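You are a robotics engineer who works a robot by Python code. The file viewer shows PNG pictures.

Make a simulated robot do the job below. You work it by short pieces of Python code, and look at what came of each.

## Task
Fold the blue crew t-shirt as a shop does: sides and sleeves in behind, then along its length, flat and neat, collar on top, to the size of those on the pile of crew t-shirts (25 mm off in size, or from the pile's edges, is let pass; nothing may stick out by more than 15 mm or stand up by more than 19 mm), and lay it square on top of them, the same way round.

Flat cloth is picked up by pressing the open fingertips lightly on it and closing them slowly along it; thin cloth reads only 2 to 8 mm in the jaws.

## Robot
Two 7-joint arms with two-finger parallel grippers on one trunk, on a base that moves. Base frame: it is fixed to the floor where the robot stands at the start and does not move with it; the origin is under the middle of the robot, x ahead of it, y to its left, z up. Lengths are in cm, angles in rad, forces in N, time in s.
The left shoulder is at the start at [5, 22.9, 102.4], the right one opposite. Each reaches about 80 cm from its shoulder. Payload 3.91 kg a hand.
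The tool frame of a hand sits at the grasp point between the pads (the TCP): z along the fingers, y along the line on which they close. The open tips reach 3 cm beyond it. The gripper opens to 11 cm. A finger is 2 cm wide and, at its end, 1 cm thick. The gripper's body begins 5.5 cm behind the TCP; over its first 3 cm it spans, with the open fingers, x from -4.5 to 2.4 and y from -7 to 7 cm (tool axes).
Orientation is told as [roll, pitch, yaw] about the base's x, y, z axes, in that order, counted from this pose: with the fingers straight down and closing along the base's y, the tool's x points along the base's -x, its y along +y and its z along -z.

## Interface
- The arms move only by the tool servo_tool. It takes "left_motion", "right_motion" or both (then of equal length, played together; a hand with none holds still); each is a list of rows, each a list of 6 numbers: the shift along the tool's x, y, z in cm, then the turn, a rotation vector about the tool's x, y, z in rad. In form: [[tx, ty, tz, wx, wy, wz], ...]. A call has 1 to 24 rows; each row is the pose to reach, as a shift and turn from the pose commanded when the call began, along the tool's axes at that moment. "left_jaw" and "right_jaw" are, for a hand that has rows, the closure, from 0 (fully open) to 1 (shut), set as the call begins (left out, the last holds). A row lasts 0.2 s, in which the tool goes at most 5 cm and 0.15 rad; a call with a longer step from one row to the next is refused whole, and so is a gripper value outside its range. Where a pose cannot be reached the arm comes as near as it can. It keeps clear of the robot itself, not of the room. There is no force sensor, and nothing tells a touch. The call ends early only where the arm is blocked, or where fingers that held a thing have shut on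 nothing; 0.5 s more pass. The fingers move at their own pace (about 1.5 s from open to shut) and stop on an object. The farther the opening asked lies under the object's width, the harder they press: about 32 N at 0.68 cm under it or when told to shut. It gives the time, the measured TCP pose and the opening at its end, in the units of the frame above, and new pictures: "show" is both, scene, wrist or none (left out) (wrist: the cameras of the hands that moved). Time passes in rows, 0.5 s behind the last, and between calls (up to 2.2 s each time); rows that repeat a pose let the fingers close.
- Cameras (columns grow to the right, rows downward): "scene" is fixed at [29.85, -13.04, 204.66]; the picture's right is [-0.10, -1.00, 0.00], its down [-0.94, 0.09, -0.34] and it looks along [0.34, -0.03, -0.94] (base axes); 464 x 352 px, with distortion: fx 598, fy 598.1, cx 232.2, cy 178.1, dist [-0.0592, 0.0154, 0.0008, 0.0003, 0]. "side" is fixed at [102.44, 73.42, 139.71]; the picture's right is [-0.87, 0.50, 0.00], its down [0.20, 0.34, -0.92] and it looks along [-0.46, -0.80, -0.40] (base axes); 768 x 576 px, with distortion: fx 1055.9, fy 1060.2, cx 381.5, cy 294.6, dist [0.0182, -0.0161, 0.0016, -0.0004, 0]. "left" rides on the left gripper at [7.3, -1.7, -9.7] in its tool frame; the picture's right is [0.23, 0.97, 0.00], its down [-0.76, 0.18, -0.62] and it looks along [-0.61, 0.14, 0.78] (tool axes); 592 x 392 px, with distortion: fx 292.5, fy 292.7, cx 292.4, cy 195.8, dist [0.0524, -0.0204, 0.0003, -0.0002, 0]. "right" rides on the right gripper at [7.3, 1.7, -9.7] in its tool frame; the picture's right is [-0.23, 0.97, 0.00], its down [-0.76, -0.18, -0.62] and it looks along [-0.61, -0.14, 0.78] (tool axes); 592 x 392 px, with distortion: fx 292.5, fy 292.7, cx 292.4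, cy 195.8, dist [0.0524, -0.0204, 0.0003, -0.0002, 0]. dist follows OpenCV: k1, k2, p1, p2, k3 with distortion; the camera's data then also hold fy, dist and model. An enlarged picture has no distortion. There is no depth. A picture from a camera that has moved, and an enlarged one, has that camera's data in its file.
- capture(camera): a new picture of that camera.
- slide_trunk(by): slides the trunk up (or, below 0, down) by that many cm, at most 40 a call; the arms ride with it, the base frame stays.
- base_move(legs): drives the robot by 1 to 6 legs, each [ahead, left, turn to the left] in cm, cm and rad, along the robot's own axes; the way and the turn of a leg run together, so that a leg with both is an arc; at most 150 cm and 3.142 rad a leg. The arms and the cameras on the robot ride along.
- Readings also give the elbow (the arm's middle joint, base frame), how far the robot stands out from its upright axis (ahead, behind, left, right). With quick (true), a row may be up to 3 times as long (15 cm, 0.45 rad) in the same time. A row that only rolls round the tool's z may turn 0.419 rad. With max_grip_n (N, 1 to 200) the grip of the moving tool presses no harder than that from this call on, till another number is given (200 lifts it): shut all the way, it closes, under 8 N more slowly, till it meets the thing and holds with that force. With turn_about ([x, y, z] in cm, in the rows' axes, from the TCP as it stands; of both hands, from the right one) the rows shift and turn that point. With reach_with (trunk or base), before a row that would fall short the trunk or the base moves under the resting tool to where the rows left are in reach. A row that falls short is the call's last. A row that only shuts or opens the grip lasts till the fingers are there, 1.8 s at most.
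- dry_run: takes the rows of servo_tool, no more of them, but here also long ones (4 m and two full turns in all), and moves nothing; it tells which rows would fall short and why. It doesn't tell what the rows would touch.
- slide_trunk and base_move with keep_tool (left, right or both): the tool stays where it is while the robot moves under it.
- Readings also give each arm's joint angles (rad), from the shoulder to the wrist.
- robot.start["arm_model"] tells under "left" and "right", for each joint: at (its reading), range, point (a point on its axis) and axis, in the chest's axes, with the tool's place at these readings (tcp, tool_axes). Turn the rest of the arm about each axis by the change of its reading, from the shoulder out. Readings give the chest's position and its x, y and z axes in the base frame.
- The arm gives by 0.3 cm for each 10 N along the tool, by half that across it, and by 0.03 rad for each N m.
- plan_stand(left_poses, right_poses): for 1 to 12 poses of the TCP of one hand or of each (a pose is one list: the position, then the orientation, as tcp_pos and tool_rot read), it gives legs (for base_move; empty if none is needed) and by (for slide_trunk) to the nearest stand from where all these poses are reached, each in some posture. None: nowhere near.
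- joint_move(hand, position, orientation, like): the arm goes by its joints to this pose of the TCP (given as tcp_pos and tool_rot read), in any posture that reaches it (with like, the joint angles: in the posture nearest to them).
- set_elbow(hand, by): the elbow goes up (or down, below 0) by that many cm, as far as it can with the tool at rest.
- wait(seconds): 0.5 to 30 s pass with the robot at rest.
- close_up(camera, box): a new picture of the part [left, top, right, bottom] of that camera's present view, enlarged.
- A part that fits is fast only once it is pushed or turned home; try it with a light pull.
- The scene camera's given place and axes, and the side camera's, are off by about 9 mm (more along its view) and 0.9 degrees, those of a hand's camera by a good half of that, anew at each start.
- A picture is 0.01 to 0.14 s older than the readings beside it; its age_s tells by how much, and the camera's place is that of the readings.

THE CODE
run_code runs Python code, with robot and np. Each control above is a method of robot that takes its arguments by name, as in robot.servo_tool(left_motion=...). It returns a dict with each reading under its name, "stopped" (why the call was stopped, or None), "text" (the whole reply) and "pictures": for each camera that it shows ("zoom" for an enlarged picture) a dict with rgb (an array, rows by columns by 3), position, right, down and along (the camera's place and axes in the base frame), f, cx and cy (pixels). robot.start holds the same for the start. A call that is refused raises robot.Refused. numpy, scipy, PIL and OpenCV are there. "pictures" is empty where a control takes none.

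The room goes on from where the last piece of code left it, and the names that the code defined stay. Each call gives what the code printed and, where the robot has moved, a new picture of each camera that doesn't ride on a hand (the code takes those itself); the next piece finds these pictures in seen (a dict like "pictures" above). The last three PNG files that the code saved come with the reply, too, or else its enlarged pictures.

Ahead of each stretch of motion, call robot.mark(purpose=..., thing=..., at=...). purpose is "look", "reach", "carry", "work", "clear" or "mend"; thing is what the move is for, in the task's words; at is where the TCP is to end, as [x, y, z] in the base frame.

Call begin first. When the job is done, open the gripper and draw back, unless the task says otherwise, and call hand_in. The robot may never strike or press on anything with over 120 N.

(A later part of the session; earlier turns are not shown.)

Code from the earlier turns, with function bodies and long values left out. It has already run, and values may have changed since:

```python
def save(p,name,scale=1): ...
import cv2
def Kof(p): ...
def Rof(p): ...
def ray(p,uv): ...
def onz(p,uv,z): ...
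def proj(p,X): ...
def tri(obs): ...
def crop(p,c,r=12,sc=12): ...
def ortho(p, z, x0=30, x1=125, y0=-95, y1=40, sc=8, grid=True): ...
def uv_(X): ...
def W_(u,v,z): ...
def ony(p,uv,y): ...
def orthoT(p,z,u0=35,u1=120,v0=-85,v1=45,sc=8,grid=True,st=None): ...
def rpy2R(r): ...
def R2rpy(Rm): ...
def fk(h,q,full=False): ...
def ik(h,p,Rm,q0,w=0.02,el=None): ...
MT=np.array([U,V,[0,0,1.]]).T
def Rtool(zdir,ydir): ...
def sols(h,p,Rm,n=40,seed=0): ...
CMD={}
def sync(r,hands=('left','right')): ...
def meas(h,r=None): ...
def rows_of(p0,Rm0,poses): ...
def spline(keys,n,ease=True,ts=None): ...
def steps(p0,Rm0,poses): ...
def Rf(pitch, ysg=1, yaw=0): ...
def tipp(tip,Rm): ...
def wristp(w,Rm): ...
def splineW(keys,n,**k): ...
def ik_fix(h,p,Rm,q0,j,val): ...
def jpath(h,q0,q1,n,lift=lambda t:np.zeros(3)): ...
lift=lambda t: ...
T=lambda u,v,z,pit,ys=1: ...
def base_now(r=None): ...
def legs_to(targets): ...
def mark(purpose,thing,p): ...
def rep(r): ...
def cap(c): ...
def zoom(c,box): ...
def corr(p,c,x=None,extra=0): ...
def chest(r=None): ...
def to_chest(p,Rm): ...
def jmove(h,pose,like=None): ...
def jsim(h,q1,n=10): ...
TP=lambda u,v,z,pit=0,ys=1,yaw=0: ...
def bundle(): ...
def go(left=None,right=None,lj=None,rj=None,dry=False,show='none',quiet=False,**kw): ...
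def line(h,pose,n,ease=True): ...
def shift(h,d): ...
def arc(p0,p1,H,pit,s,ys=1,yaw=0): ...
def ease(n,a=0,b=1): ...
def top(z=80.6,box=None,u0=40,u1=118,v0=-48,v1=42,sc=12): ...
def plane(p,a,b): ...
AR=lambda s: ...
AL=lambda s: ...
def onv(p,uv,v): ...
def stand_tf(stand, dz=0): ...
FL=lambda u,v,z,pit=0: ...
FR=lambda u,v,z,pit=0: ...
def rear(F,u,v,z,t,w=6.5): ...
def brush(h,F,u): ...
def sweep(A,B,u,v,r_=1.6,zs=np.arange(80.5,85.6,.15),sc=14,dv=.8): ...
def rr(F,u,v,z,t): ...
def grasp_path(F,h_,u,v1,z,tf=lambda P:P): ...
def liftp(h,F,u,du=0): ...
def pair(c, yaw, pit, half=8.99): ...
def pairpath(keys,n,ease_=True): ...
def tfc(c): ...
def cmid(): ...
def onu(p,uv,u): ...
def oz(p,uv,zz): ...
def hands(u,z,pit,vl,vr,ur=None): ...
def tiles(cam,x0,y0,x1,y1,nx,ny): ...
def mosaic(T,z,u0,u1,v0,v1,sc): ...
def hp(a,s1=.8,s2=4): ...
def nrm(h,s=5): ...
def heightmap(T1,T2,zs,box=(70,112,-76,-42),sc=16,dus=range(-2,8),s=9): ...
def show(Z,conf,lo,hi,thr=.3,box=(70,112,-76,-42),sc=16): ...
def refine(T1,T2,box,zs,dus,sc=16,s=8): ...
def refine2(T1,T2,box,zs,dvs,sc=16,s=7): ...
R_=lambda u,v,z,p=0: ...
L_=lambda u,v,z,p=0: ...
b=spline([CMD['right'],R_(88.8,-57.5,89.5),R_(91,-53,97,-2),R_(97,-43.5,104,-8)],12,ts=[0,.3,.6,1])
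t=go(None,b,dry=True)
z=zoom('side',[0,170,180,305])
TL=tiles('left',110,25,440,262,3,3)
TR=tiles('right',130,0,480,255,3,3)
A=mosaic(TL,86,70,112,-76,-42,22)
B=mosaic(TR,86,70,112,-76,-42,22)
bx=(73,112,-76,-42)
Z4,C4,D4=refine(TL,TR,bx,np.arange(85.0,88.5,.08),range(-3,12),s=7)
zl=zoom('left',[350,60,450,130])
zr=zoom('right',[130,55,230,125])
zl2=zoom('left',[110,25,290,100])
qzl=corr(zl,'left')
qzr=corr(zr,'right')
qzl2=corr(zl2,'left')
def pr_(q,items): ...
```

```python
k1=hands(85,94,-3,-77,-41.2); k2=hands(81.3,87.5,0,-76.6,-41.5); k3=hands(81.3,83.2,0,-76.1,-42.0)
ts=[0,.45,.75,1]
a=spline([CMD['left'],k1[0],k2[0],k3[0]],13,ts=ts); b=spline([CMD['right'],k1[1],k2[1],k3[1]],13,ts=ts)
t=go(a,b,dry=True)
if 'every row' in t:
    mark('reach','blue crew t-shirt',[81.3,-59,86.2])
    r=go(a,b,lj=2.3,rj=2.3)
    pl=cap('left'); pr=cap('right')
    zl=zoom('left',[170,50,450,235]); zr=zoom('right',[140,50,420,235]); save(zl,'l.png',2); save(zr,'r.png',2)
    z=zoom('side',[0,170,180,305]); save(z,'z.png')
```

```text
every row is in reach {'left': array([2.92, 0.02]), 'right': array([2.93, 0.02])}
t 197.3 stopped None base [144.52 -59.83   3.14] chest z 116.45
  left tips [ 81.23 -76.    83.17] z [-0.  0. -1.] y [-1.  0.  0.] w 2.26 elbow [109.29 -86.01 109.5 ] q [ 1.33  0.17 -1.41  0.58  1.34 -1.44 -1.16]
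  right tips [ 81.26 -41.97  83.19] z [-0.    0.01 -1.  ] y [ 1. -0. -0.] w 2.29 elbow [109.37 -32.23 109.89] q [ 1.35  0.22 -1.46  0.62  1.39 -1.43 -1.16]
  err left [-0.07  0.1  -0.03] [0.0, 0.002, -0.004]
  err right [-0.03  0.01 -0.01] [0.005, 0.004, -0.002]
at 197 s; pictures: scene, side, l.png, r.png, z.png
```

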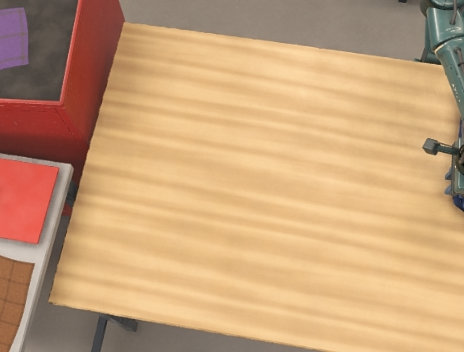

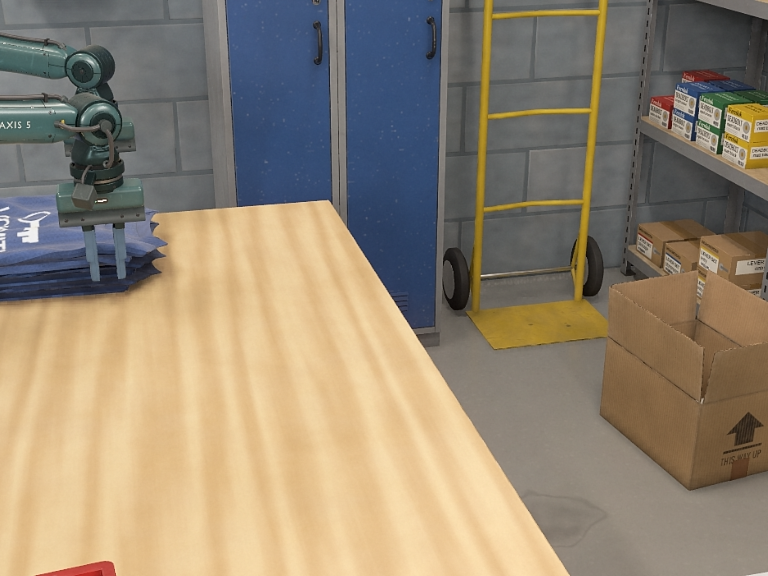

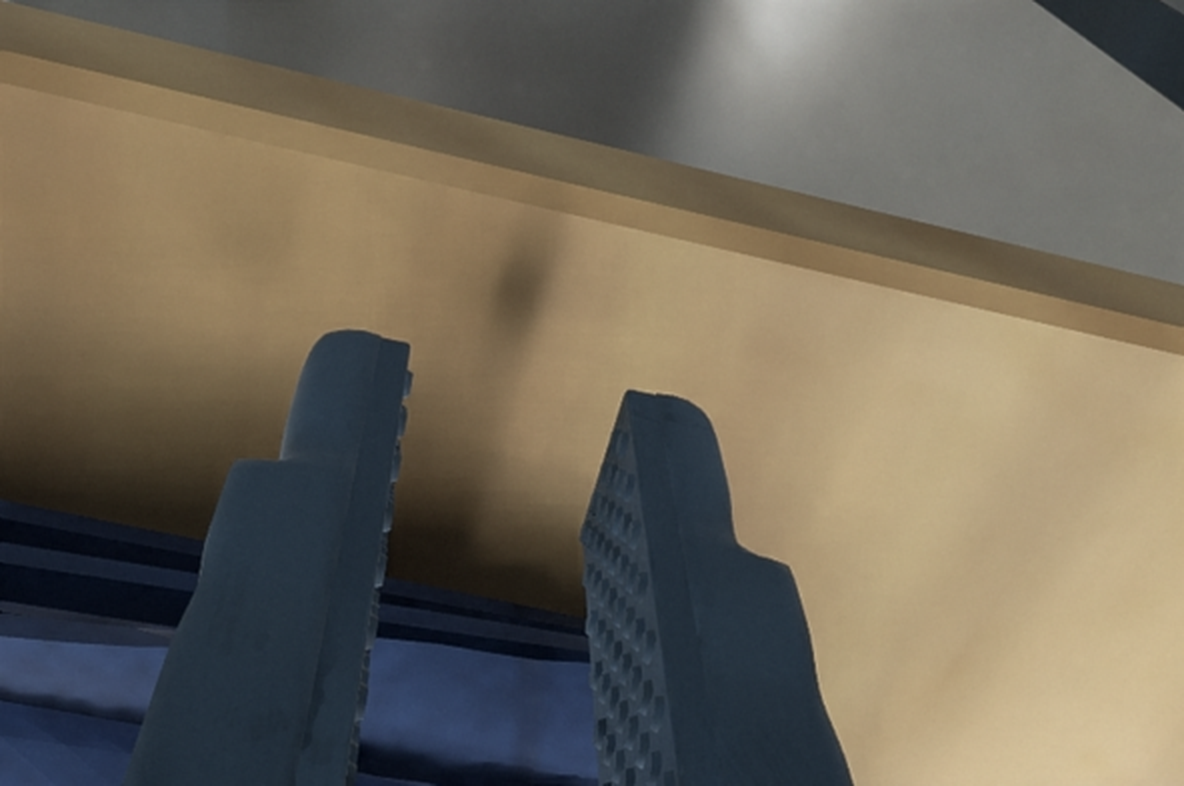

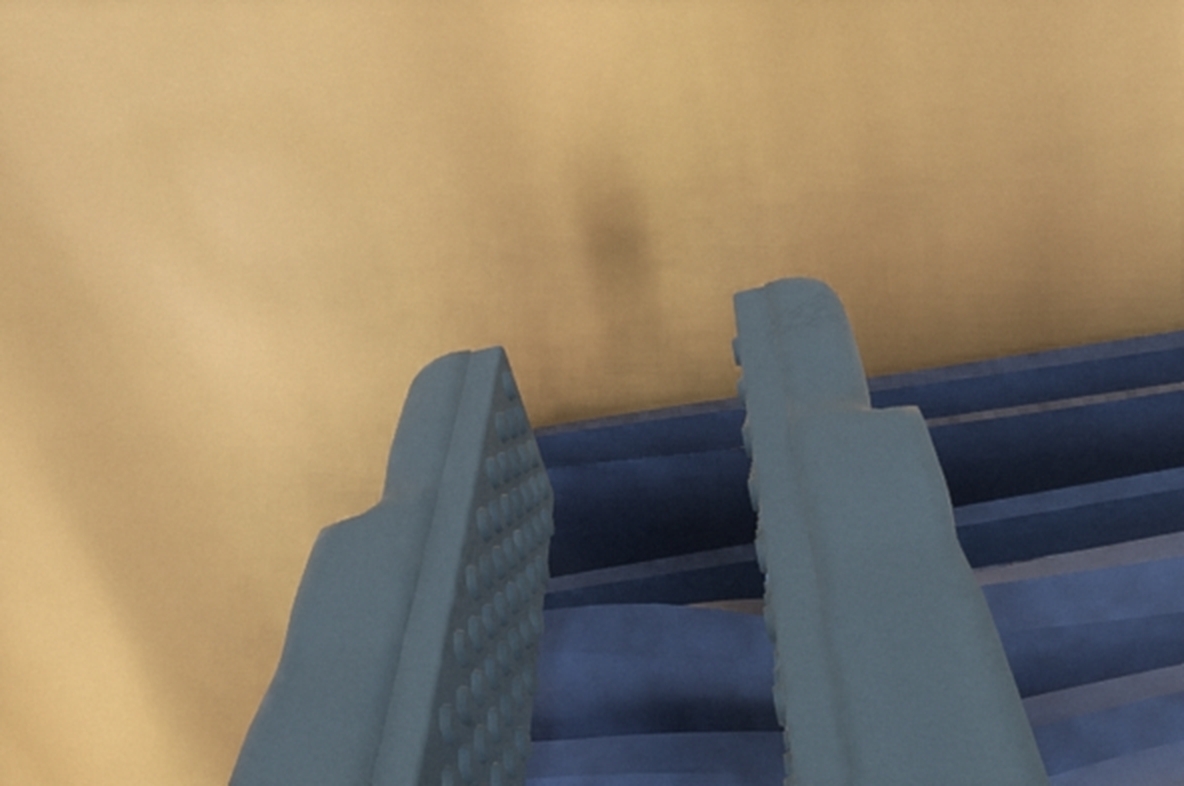

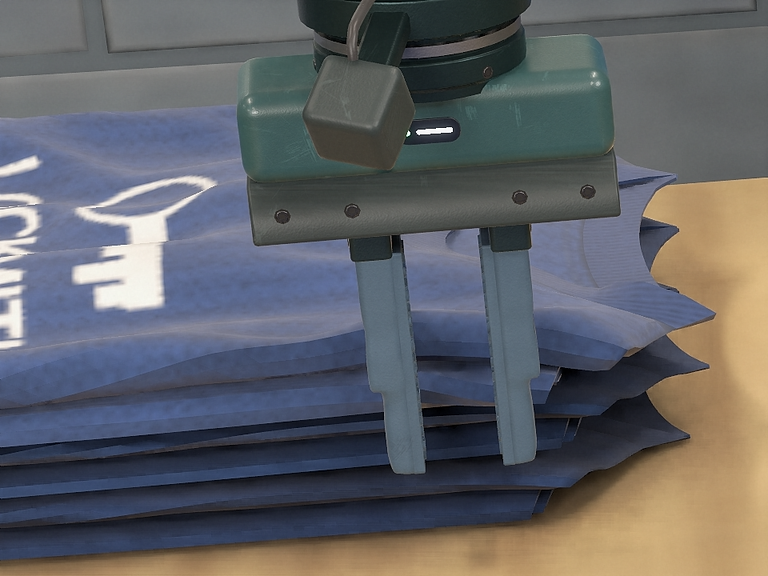

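```python
qa=corr(zl,'left'); qb=corr(zr,'right')
print(MT.T@qa['position'],MT.T@qb['position'])
pr_(qa,[('tip outer',(628,392),(83.2,)),('tip inner',(582,540),(83.2,)),('hem edge',(480,648),(83.8,84.2,84.6,85)),('top edge',(480,777),(85,85.5,86)),('p1 edge',(480,598),(80.3,)),('p2?',(480,622),(81.3,82.3,83.4))])
pr_(qb,[('tip outer',(500,347),(83.2,)),('tip inner',(554,505),(83.2,)),('hem edge',(620,604),(83.8,84.2,84.6,85)),('top edge',(640,732),(85,85.5,86)),('p1 edge',(640,415),(80.3,)),('p2 low',(640,563),(82.3,))])
```

```text
[ 82.8  -83.3   95.95] [ 82.87 -35.34  95.47]
tip outer [[80.02, -76.82, 83.2]]
tip inner [[80.01, -74.7, 83.2]]
hem edge [[80.98, -73.2, 83.8], [81.04, -73.53, 84.2], [81.1, -73.86, 84.6], [81.16, -74.2, 85.0]]
top edge [[80.73, -72.13, 85.0], [80.83, -72.64, 85.5], [80.92, -73.15, 86.0]]
p1 edge [[80.67, -71.3, 80.3]]
p2? [[80.71, -71.62, 81.3], [80.85, -72.42, 82.3], [81.01, -73.29, 83.4]]
tip outer [[79.97, -40.98, 83.2]]
tip inner [[79.98, -43.07, 83.2]]
hem edge [[80.5, -44.23, 83.8], [80.58, -43.92, 84.2], [80.66, -43.62, 84.6], [80.74, -43.31, 85.0]]
top edge [[80.51, -45.2, 85.0], [80.62, -44.73, 85.5], [80.73, -44.26, 86.0]]
p1 edge [[80.85, -43.74, 80.3]]
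p2 low [[80.61, -44.77, 82.3]]
at 197 s; pictures: none, as the robot has not moved
```

```python
mark('work','blue crew t-shirt',[81.3,-59,86.2])
r=go(line('left',shift('left',[0,1.95,0]),6),line('right',shift('right',[0,-1.9,0]),6))
zl=zoom('left',[170,50,450,235]); zr=zoom('right',[140,50,420,235]); save(zl,'l.png',2); save(zr,'r.png',2)
z=zoom('side',[0,170,180,305]); save(z,'z.png')
```

```text
t 199.0 stopped None base [144.52 -59.83   3.14] chest z 116.45
  left tips [ 81.21 -74.05  83.14] z [ 0.  0. -1.] y [-1.  0.  0.] w 2.26 elbow [109.15 -84.39 109.5 ] q [ 1.33  0.12 -1.41  0.54  1.33 -1.44 -1.15]
  right tips [ 81.28 -43.72  83.25] z [-0.    0.01 -1.  ] y [ 1. -0. -0.] w 2.29 elbow [109.19 -33.52 109.78] q [ 1.35  0.17 -1.46  0.6   1.38 -1.43 -1.14]
  err left [-0.09  0.1  -0.06] [0.0, 0.0, -0.004]
  err right [-0.01  0.16  0.05] [0.007, 0.004, -0.004]
at 200 s; pictures: scene, side, l.png, r.png, z.png
```

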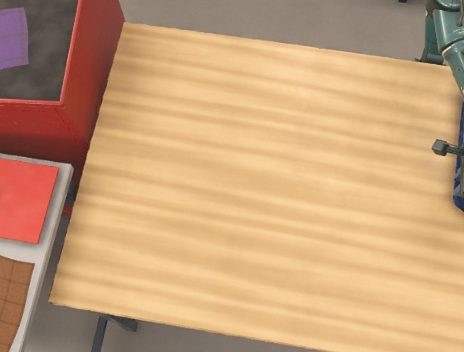

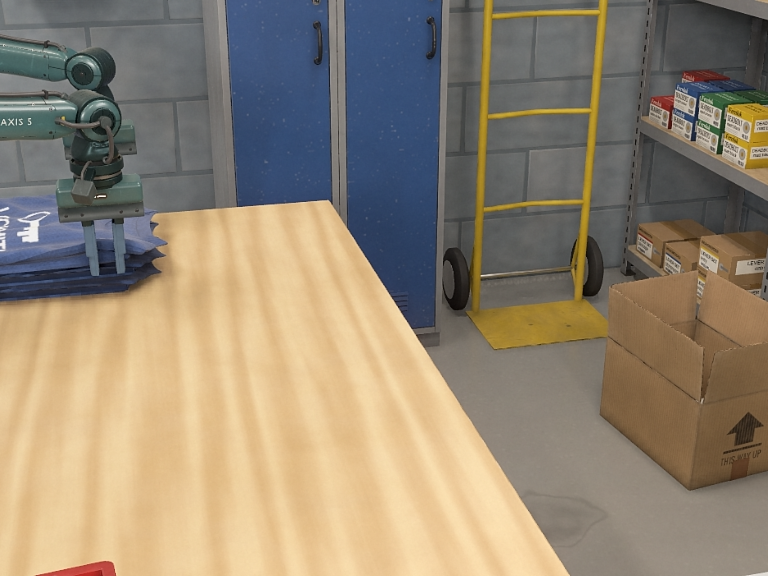

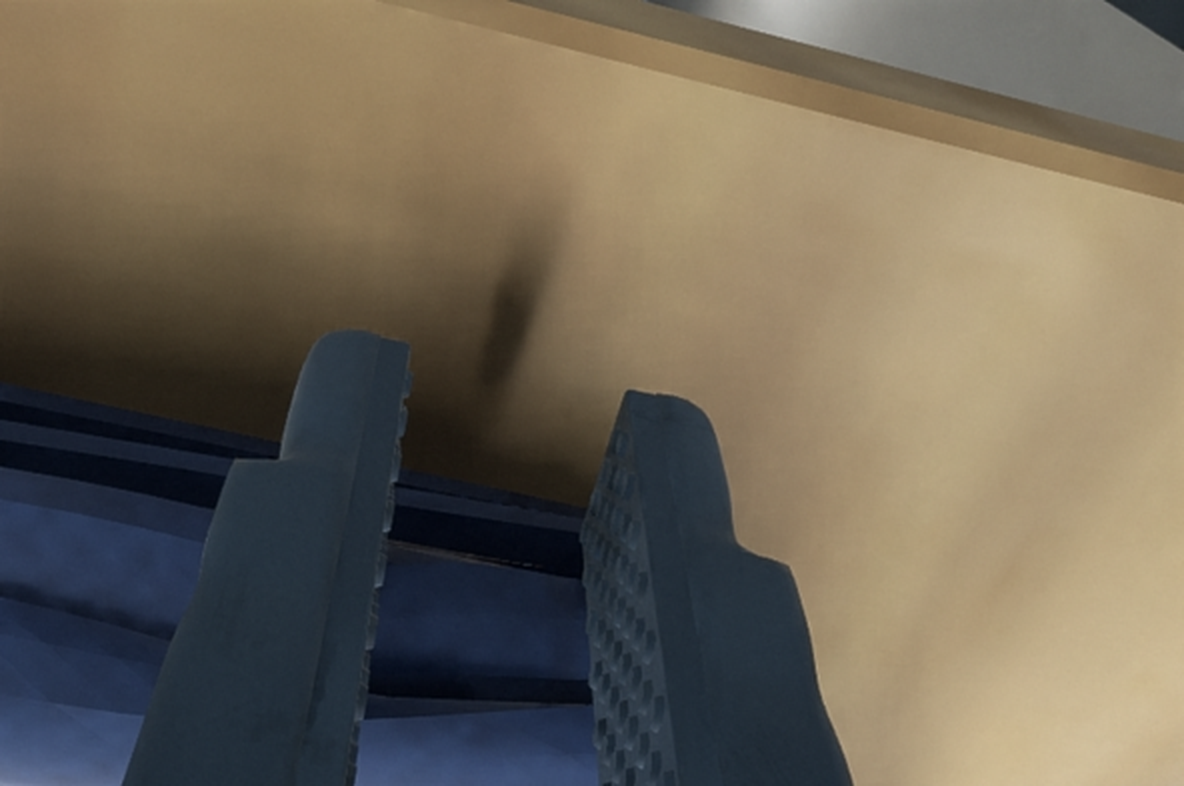

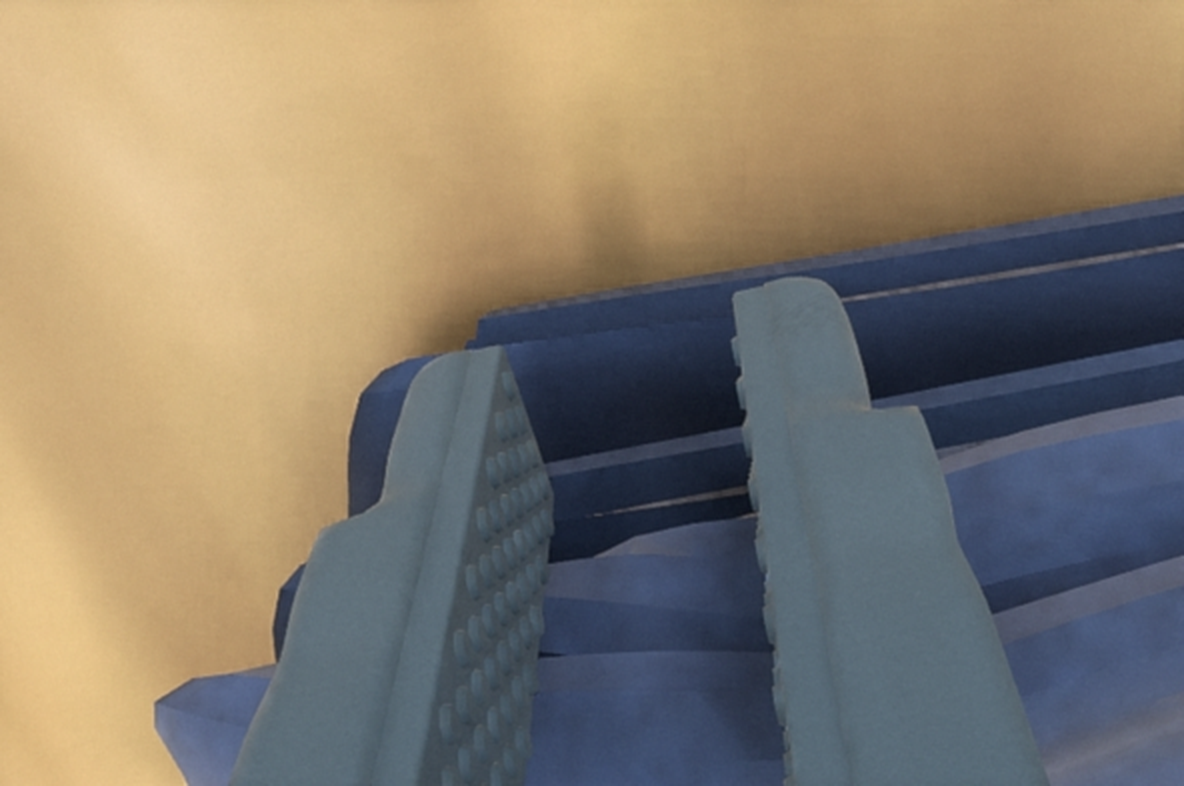

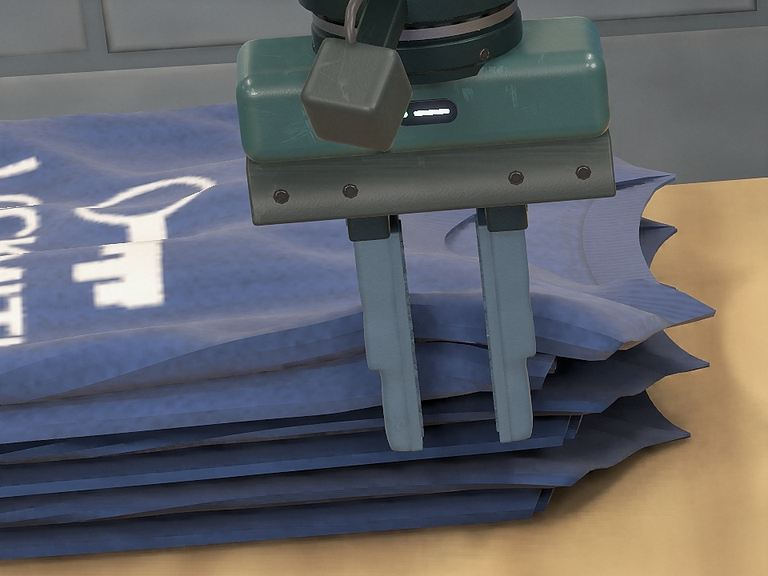

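```python
k1=hands(81.3,83.5,0,-76.0,-42.0); k2=hands(82.5,89,0,-77,-41.2); k3=hands(88,98,-3,-76.5,-42); k4=hands(97,104,-8,-75,-43.5)
ts=[0,.2,.42,.7,1]
a=spline([CMD['left'],k1[0],k2[0],k3[0],k4[0]],14,ts=ts); b=spline([CMD['right'],k1[1],k2[1],k3[1],k4[1]],14,ts=ts)
t=go(a,b,dry=True); assert 'every row' in t
mark('clear','blue crew t-shirt',[97.4,-59,107])
r=go(a,b)
zl=zoom('left',[350,60,450,130]); save(zl,'zl.png',2)
zr=zoom('right',[130,55,230,125]); save(zr,'zr.png',2)
qzl=corr(zl,'left'); qzr=corr(zr,'right')
z=zoom('side',[0,170,180,305]); save(z,'z.png')
```

```text
every row is in reach {'left': array([3.47, 0.02]), 'right': array([3.48, 0.02])}
t 203.3 stopped None base [144.52 -59.83   3.14] chest z 116.2
  left tips [ 97.04 -74.96 103.93] z [-0.15 -0.   -0.99] y [-0.99 -0.    0.15] w 2.26 elbow [ 113.88 -100.41  117.43] q [ 1.6   0.67 -1.3   1.8   1.52 -1.78 -0.45]
  right tips [ 97.05 -43.54 103.99] z [-0.15  0.   -0.99] y [ 0.99 -0.01 -0.15] w 2.29 elbow [114.54 -18.39 117.8 ] q [ 1.62  0.7  -1.32  1.81  1.54 -1.77 -0.47]
  err left [ 0.07  0.04 -0.07] [-0.0, 0.007, 0.002]
  err right [ 0.07 -0.05 -0.01] [0.002, 0.007, -0.007]
at 203 s; pictures: scene, side, zl.png, zr.png, z.png
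```

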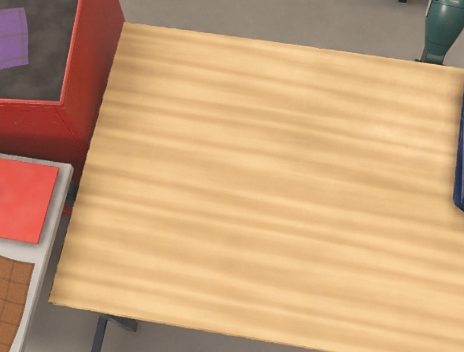

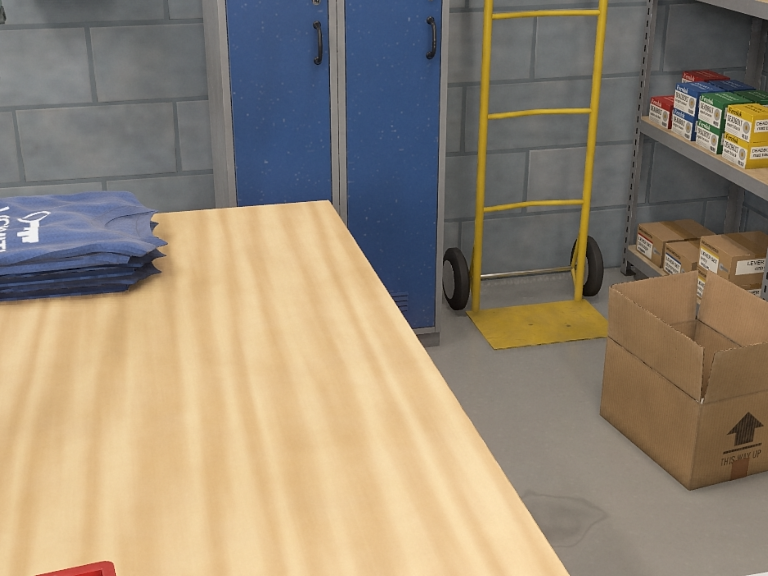

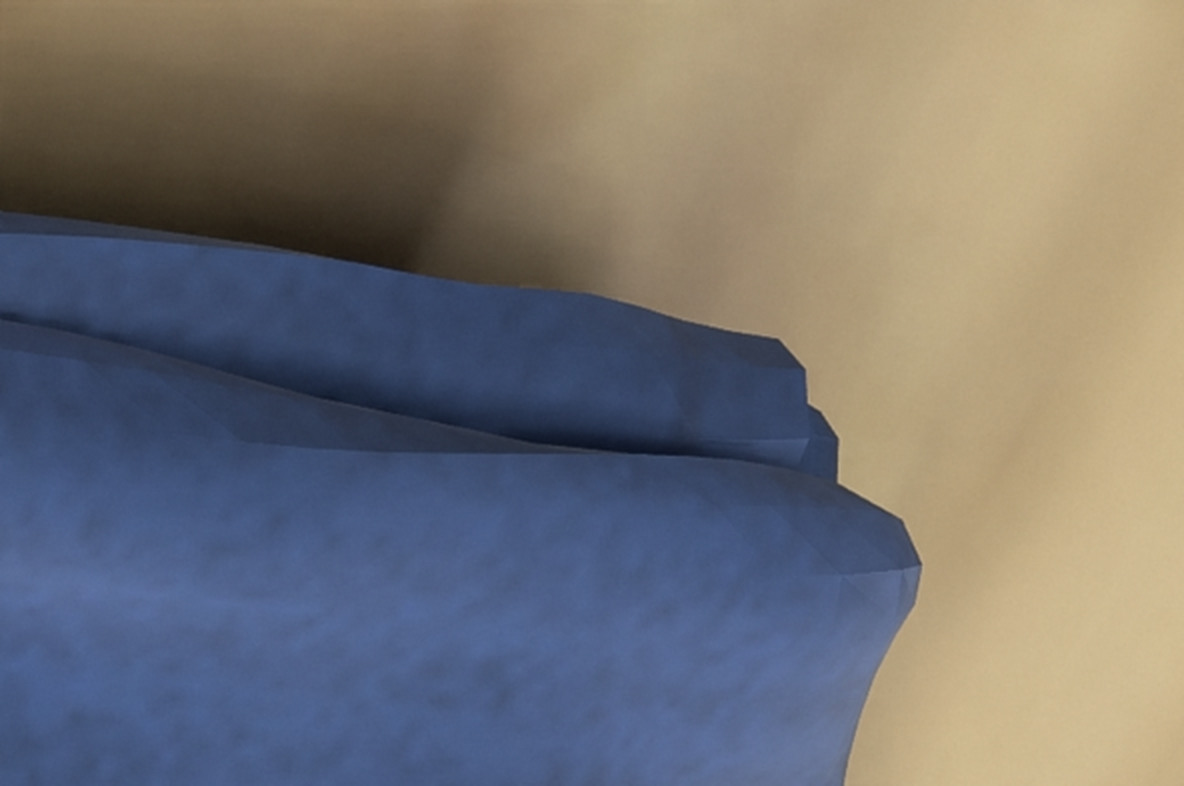

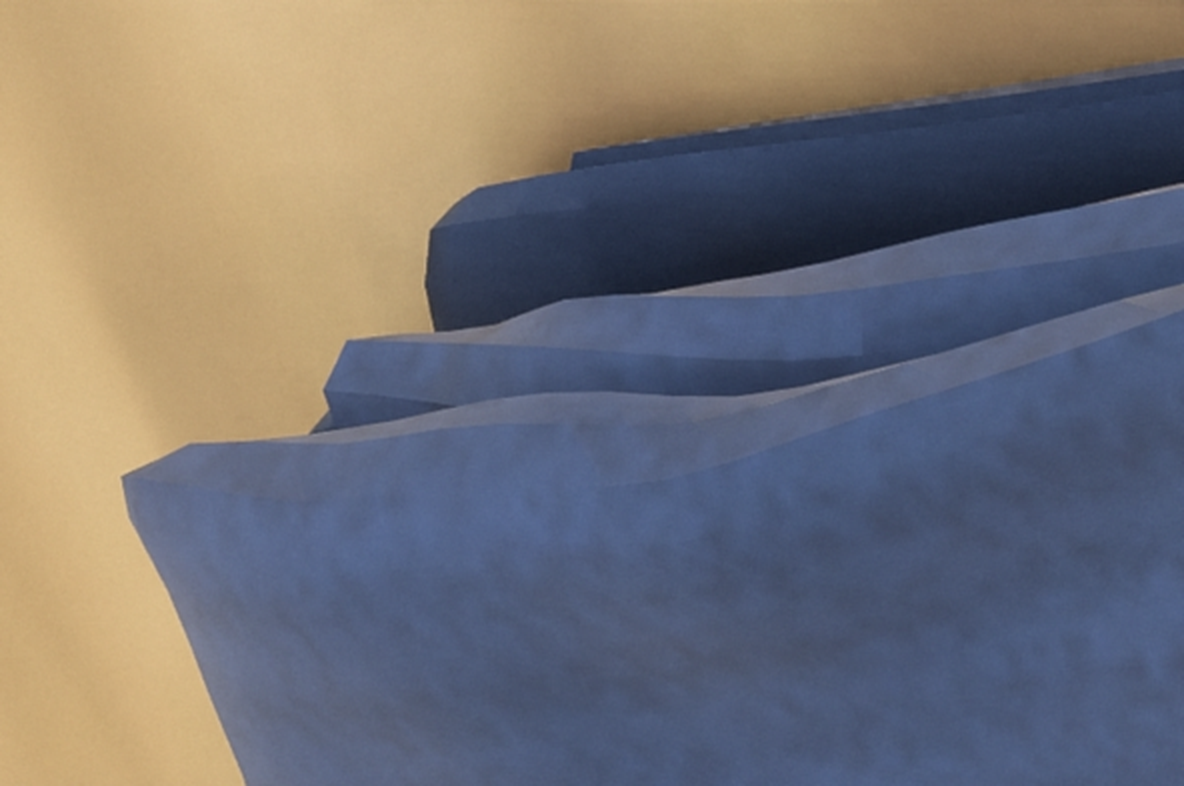

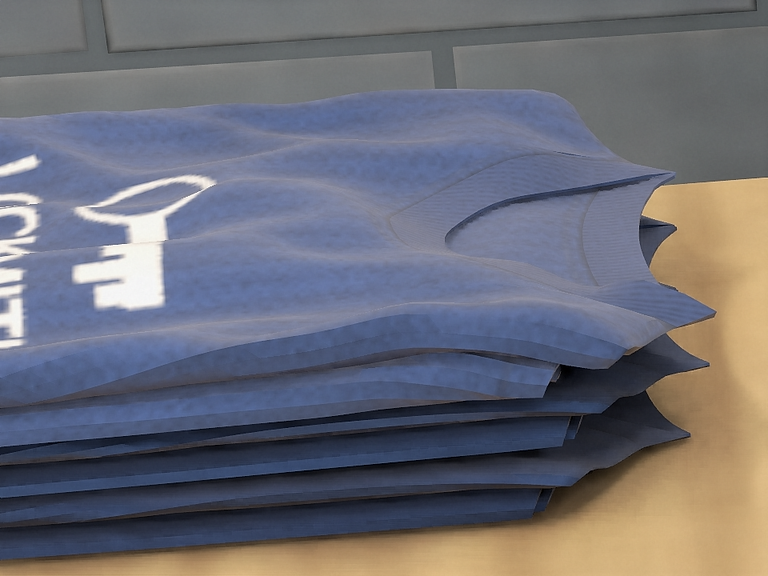

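```python
pr_(qzl,[('hem corner',(778,338),(84.3,)),('hem bulge',(590,293),(84.5,)),('hem 84',(300,252),(84.5,)),('low edge u~88',(0,212),(84.5,)),('pile shoulder',(812,404),(83.6,)),
 ('my top edge',(720,458),(85.7,)),('my top edge 0',(0,315),(85.7,)),('my shoulder',(903,520),(85.3,))])
pr_(qzr,[('p1 hem',(575,153),(80.3,)),('p1 shoulder',(478,188),(81.3,)),('my hem',(350,340),(84.5,)),('my hem bulge',(570,298),(84.3,)),('hem 85',(950,232),(84.3,)),('hem 88',(1180,185),(84.3,)),('my top',(580,392),(85.8,)),('my top88',(1180,283),(85.8,)),('my shoulder',(190,444),(85.3,)),('p2 shoulder',(328,412),(83.6,))])
TL2,TR2=TL,TR
TL=tiles('left',110,25,440,262,3,3); TR=tiles('right',130,0,480,255,3,3)
A=mosaic(TL,85,70,112,-77,-41,22); B=mosaic(TR,85,70,112,-77,-41,22)
def gridd(A,v1,u1,sc):
    A=np.clip((A-30)*1.5,0,255).astype(np.uint8).copy()
    for v in(-44,-45,-73,-74): cv2.line(A,(int((v1-v)*sc),0),(int((v1-v)*sc),A.shape[0]),(255,60,60),1)
    for u in(73,110): cv2.line(A,(0,int((u1-u)*sc)),(A.shape[1],int((u1-u)*sc)),(255,60,60),1)
    return A
save(np.hstack([gridd(A,-41,112,22),gridd(B,-41,112,22)]),'o.png')
bx=(73,112,-76,-42)
Z5,C5,D5=refine(TL,TR,bx,np.arange(85.0,88.5,.08),range(-3,12),s=7)
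save(show(Z5,C5,84.5,88.5,.33,bx),'h.png',1.8)
```

```text
hem corner [[78.67, -73.84, 84.3]]
hem bulge [[81.09, -73.96, 84.5]]
hem 84 [[84.34, -73.79, 84.5]]
low edge u~88 [[87.55, -73.6, 84.5]]
pile shoulder [[77.43, -73.06, 83.6]]
my top edge [[79.61, -72.95, 85.7]]
my top edge 0 [[87.69, -73.0, 85.7]]
my shoulder [[76.93, -72.55, 85.3]]
p1 hem [[78.98, -44.12, 80.3]]
p1 shoulder [[78.3, -44.04, 81.3]]
my hem [[78.19, -44.49, 84.5]]
my hem bulge [[80.63, -44.6, 84.3]]
hem 85 [[84.86, -44.76, 84.3]]
hem 88 [[87.32, -44.79, 84.3]]
my top [[81.21, -45.1, 85.8]]
my top88 [[87.61, -45.25, 85.8]]
my shoulder [[76.42, -44.94, 85.3]]
p2 shoulder [[76.87, -45.36, 83.6]]
at 203 s; pictures: o.png, h.png
```

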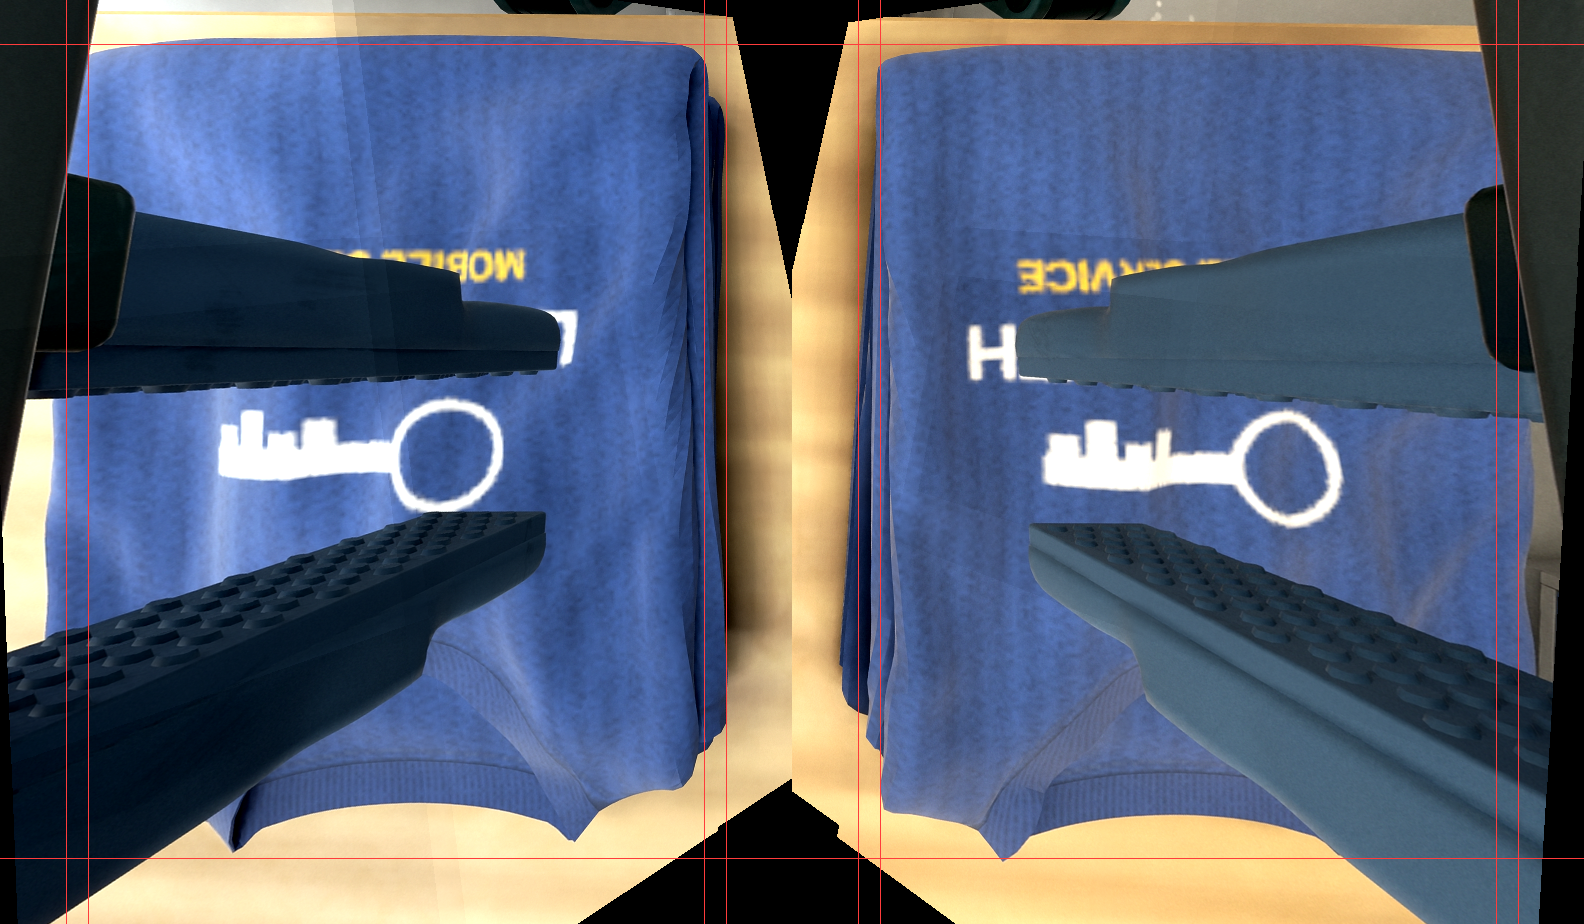

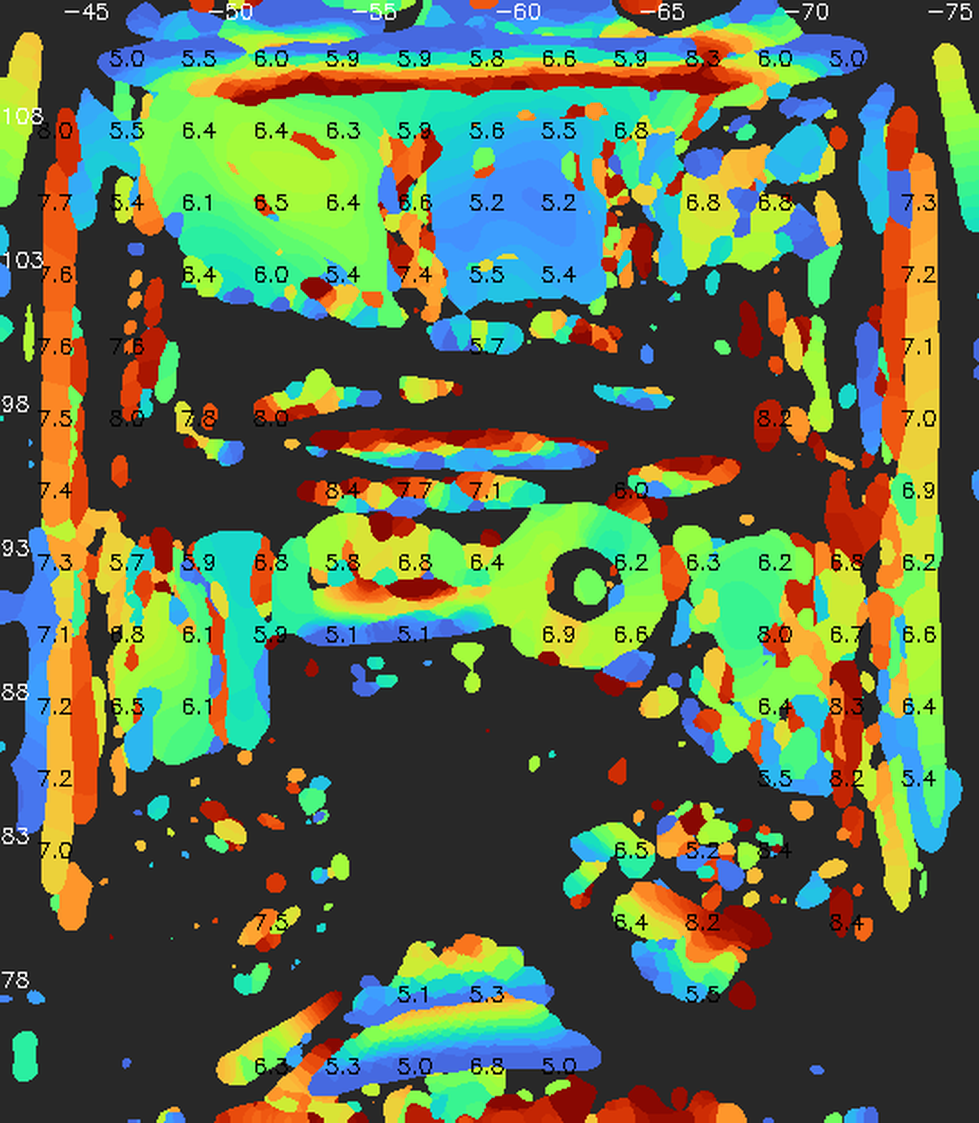

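```python
k=hands(108,111,-20,-79,-39.5)
a=line('left',k[0],8); b=line('right',k[1],8)
t=go(a,b,dry=True); assert 'every row' in t
mark('clear','blue crew t-shirt',[109,-59,113.8])
r=go(a,b,lj=11,rj=11)
pl=cap('left'); pr=cap('right')
save(pl,'l.png',1.6); save(pr,'r.png',1.6)
z=zoom('side',[0,150,220,315]); save(z,'z.png')
```

```text
every row is in reach {'left': array([2.09, 0.03]), 'right': array([2.09, 0.03])}
t 205.3 stopped None base [144.52 -59.83   3.14] chest z 116.47
  left tips [108.09 -79.   110.87] z [-0.35  0.   -0.94] y [-0.94 -0.    0.35] w 11.0 elbow [ 120.51 -106.89  121.31] q [ 1.78  0.95 -1.18  2.31  1.7  -1.83 -0.21]
  right tips [108.12 -39.61 110.94] z [-0.35  0.   -0.94] y [ 0.94 -0.   -0.35] w 11.0 elbow [121.8  -11.87 121.69] q [ 1.82  1.   -1.22  2.32  1.71 -1.8  -0.24]
  err left [ 0.1  -0.01 -0.13] [0.002, 0.004, -0.0]
  err right [ 0.14 -0.11 -0.07] [0.0, 0.007, -0.004]
at 205 s; pictures: scene, side, l.png, r.png, z.png
```

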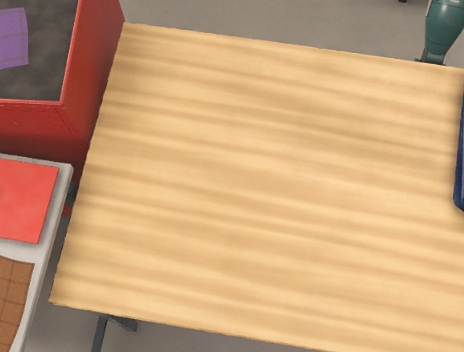

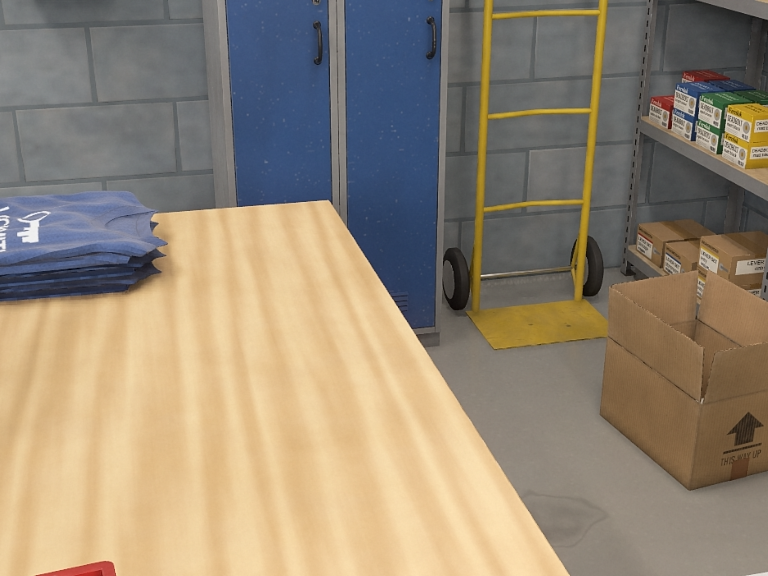

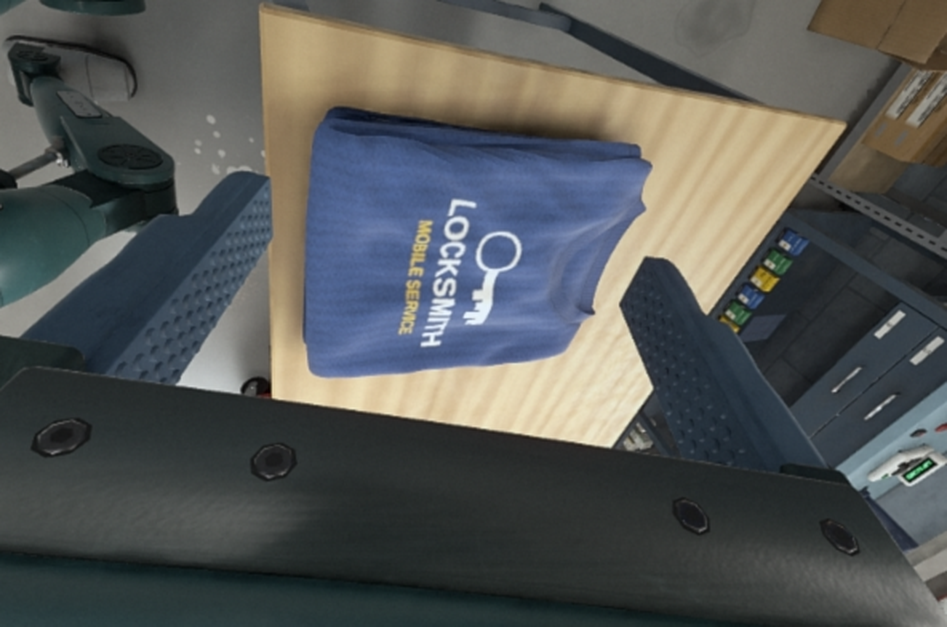

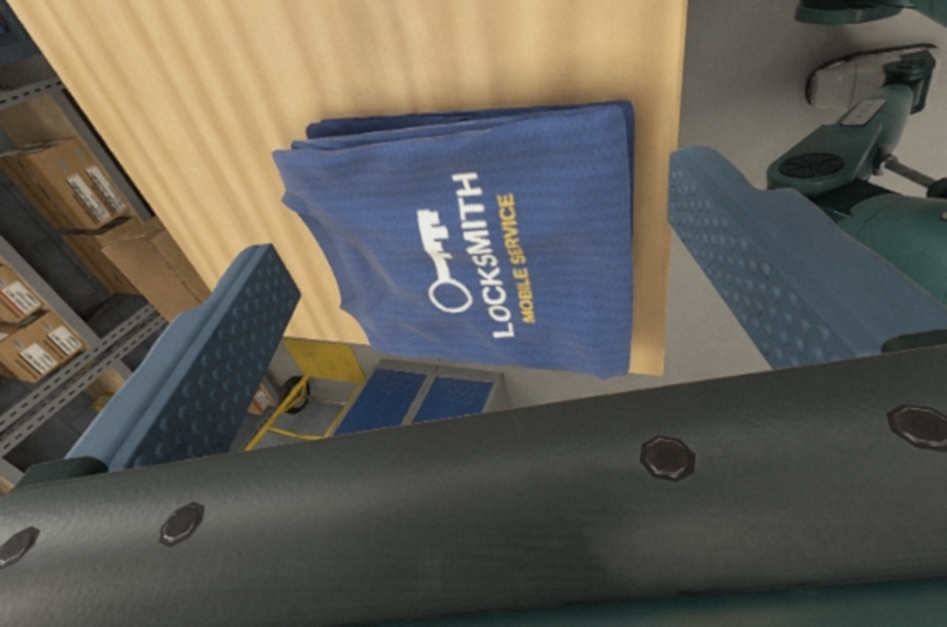

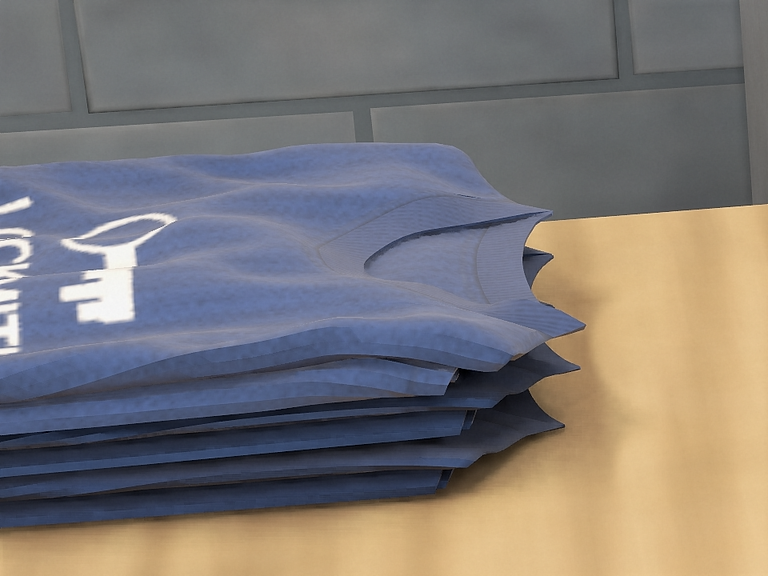

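```python
zl=zoom('left',[180,55,280,121]); save(zl,'zl.png',2)
zr=zoom('right',[320,195,420,261]); save(zr,'zr.png',2)
qzl=corr(zl,'left'); qzr=corr(zr,'right')
zl3=zoom('left',[175,190,275,256]); save(zl3,'zl3.png',2)
```

```text
at 205 s; pictures: zl.png, zr.png, zl3.png
```

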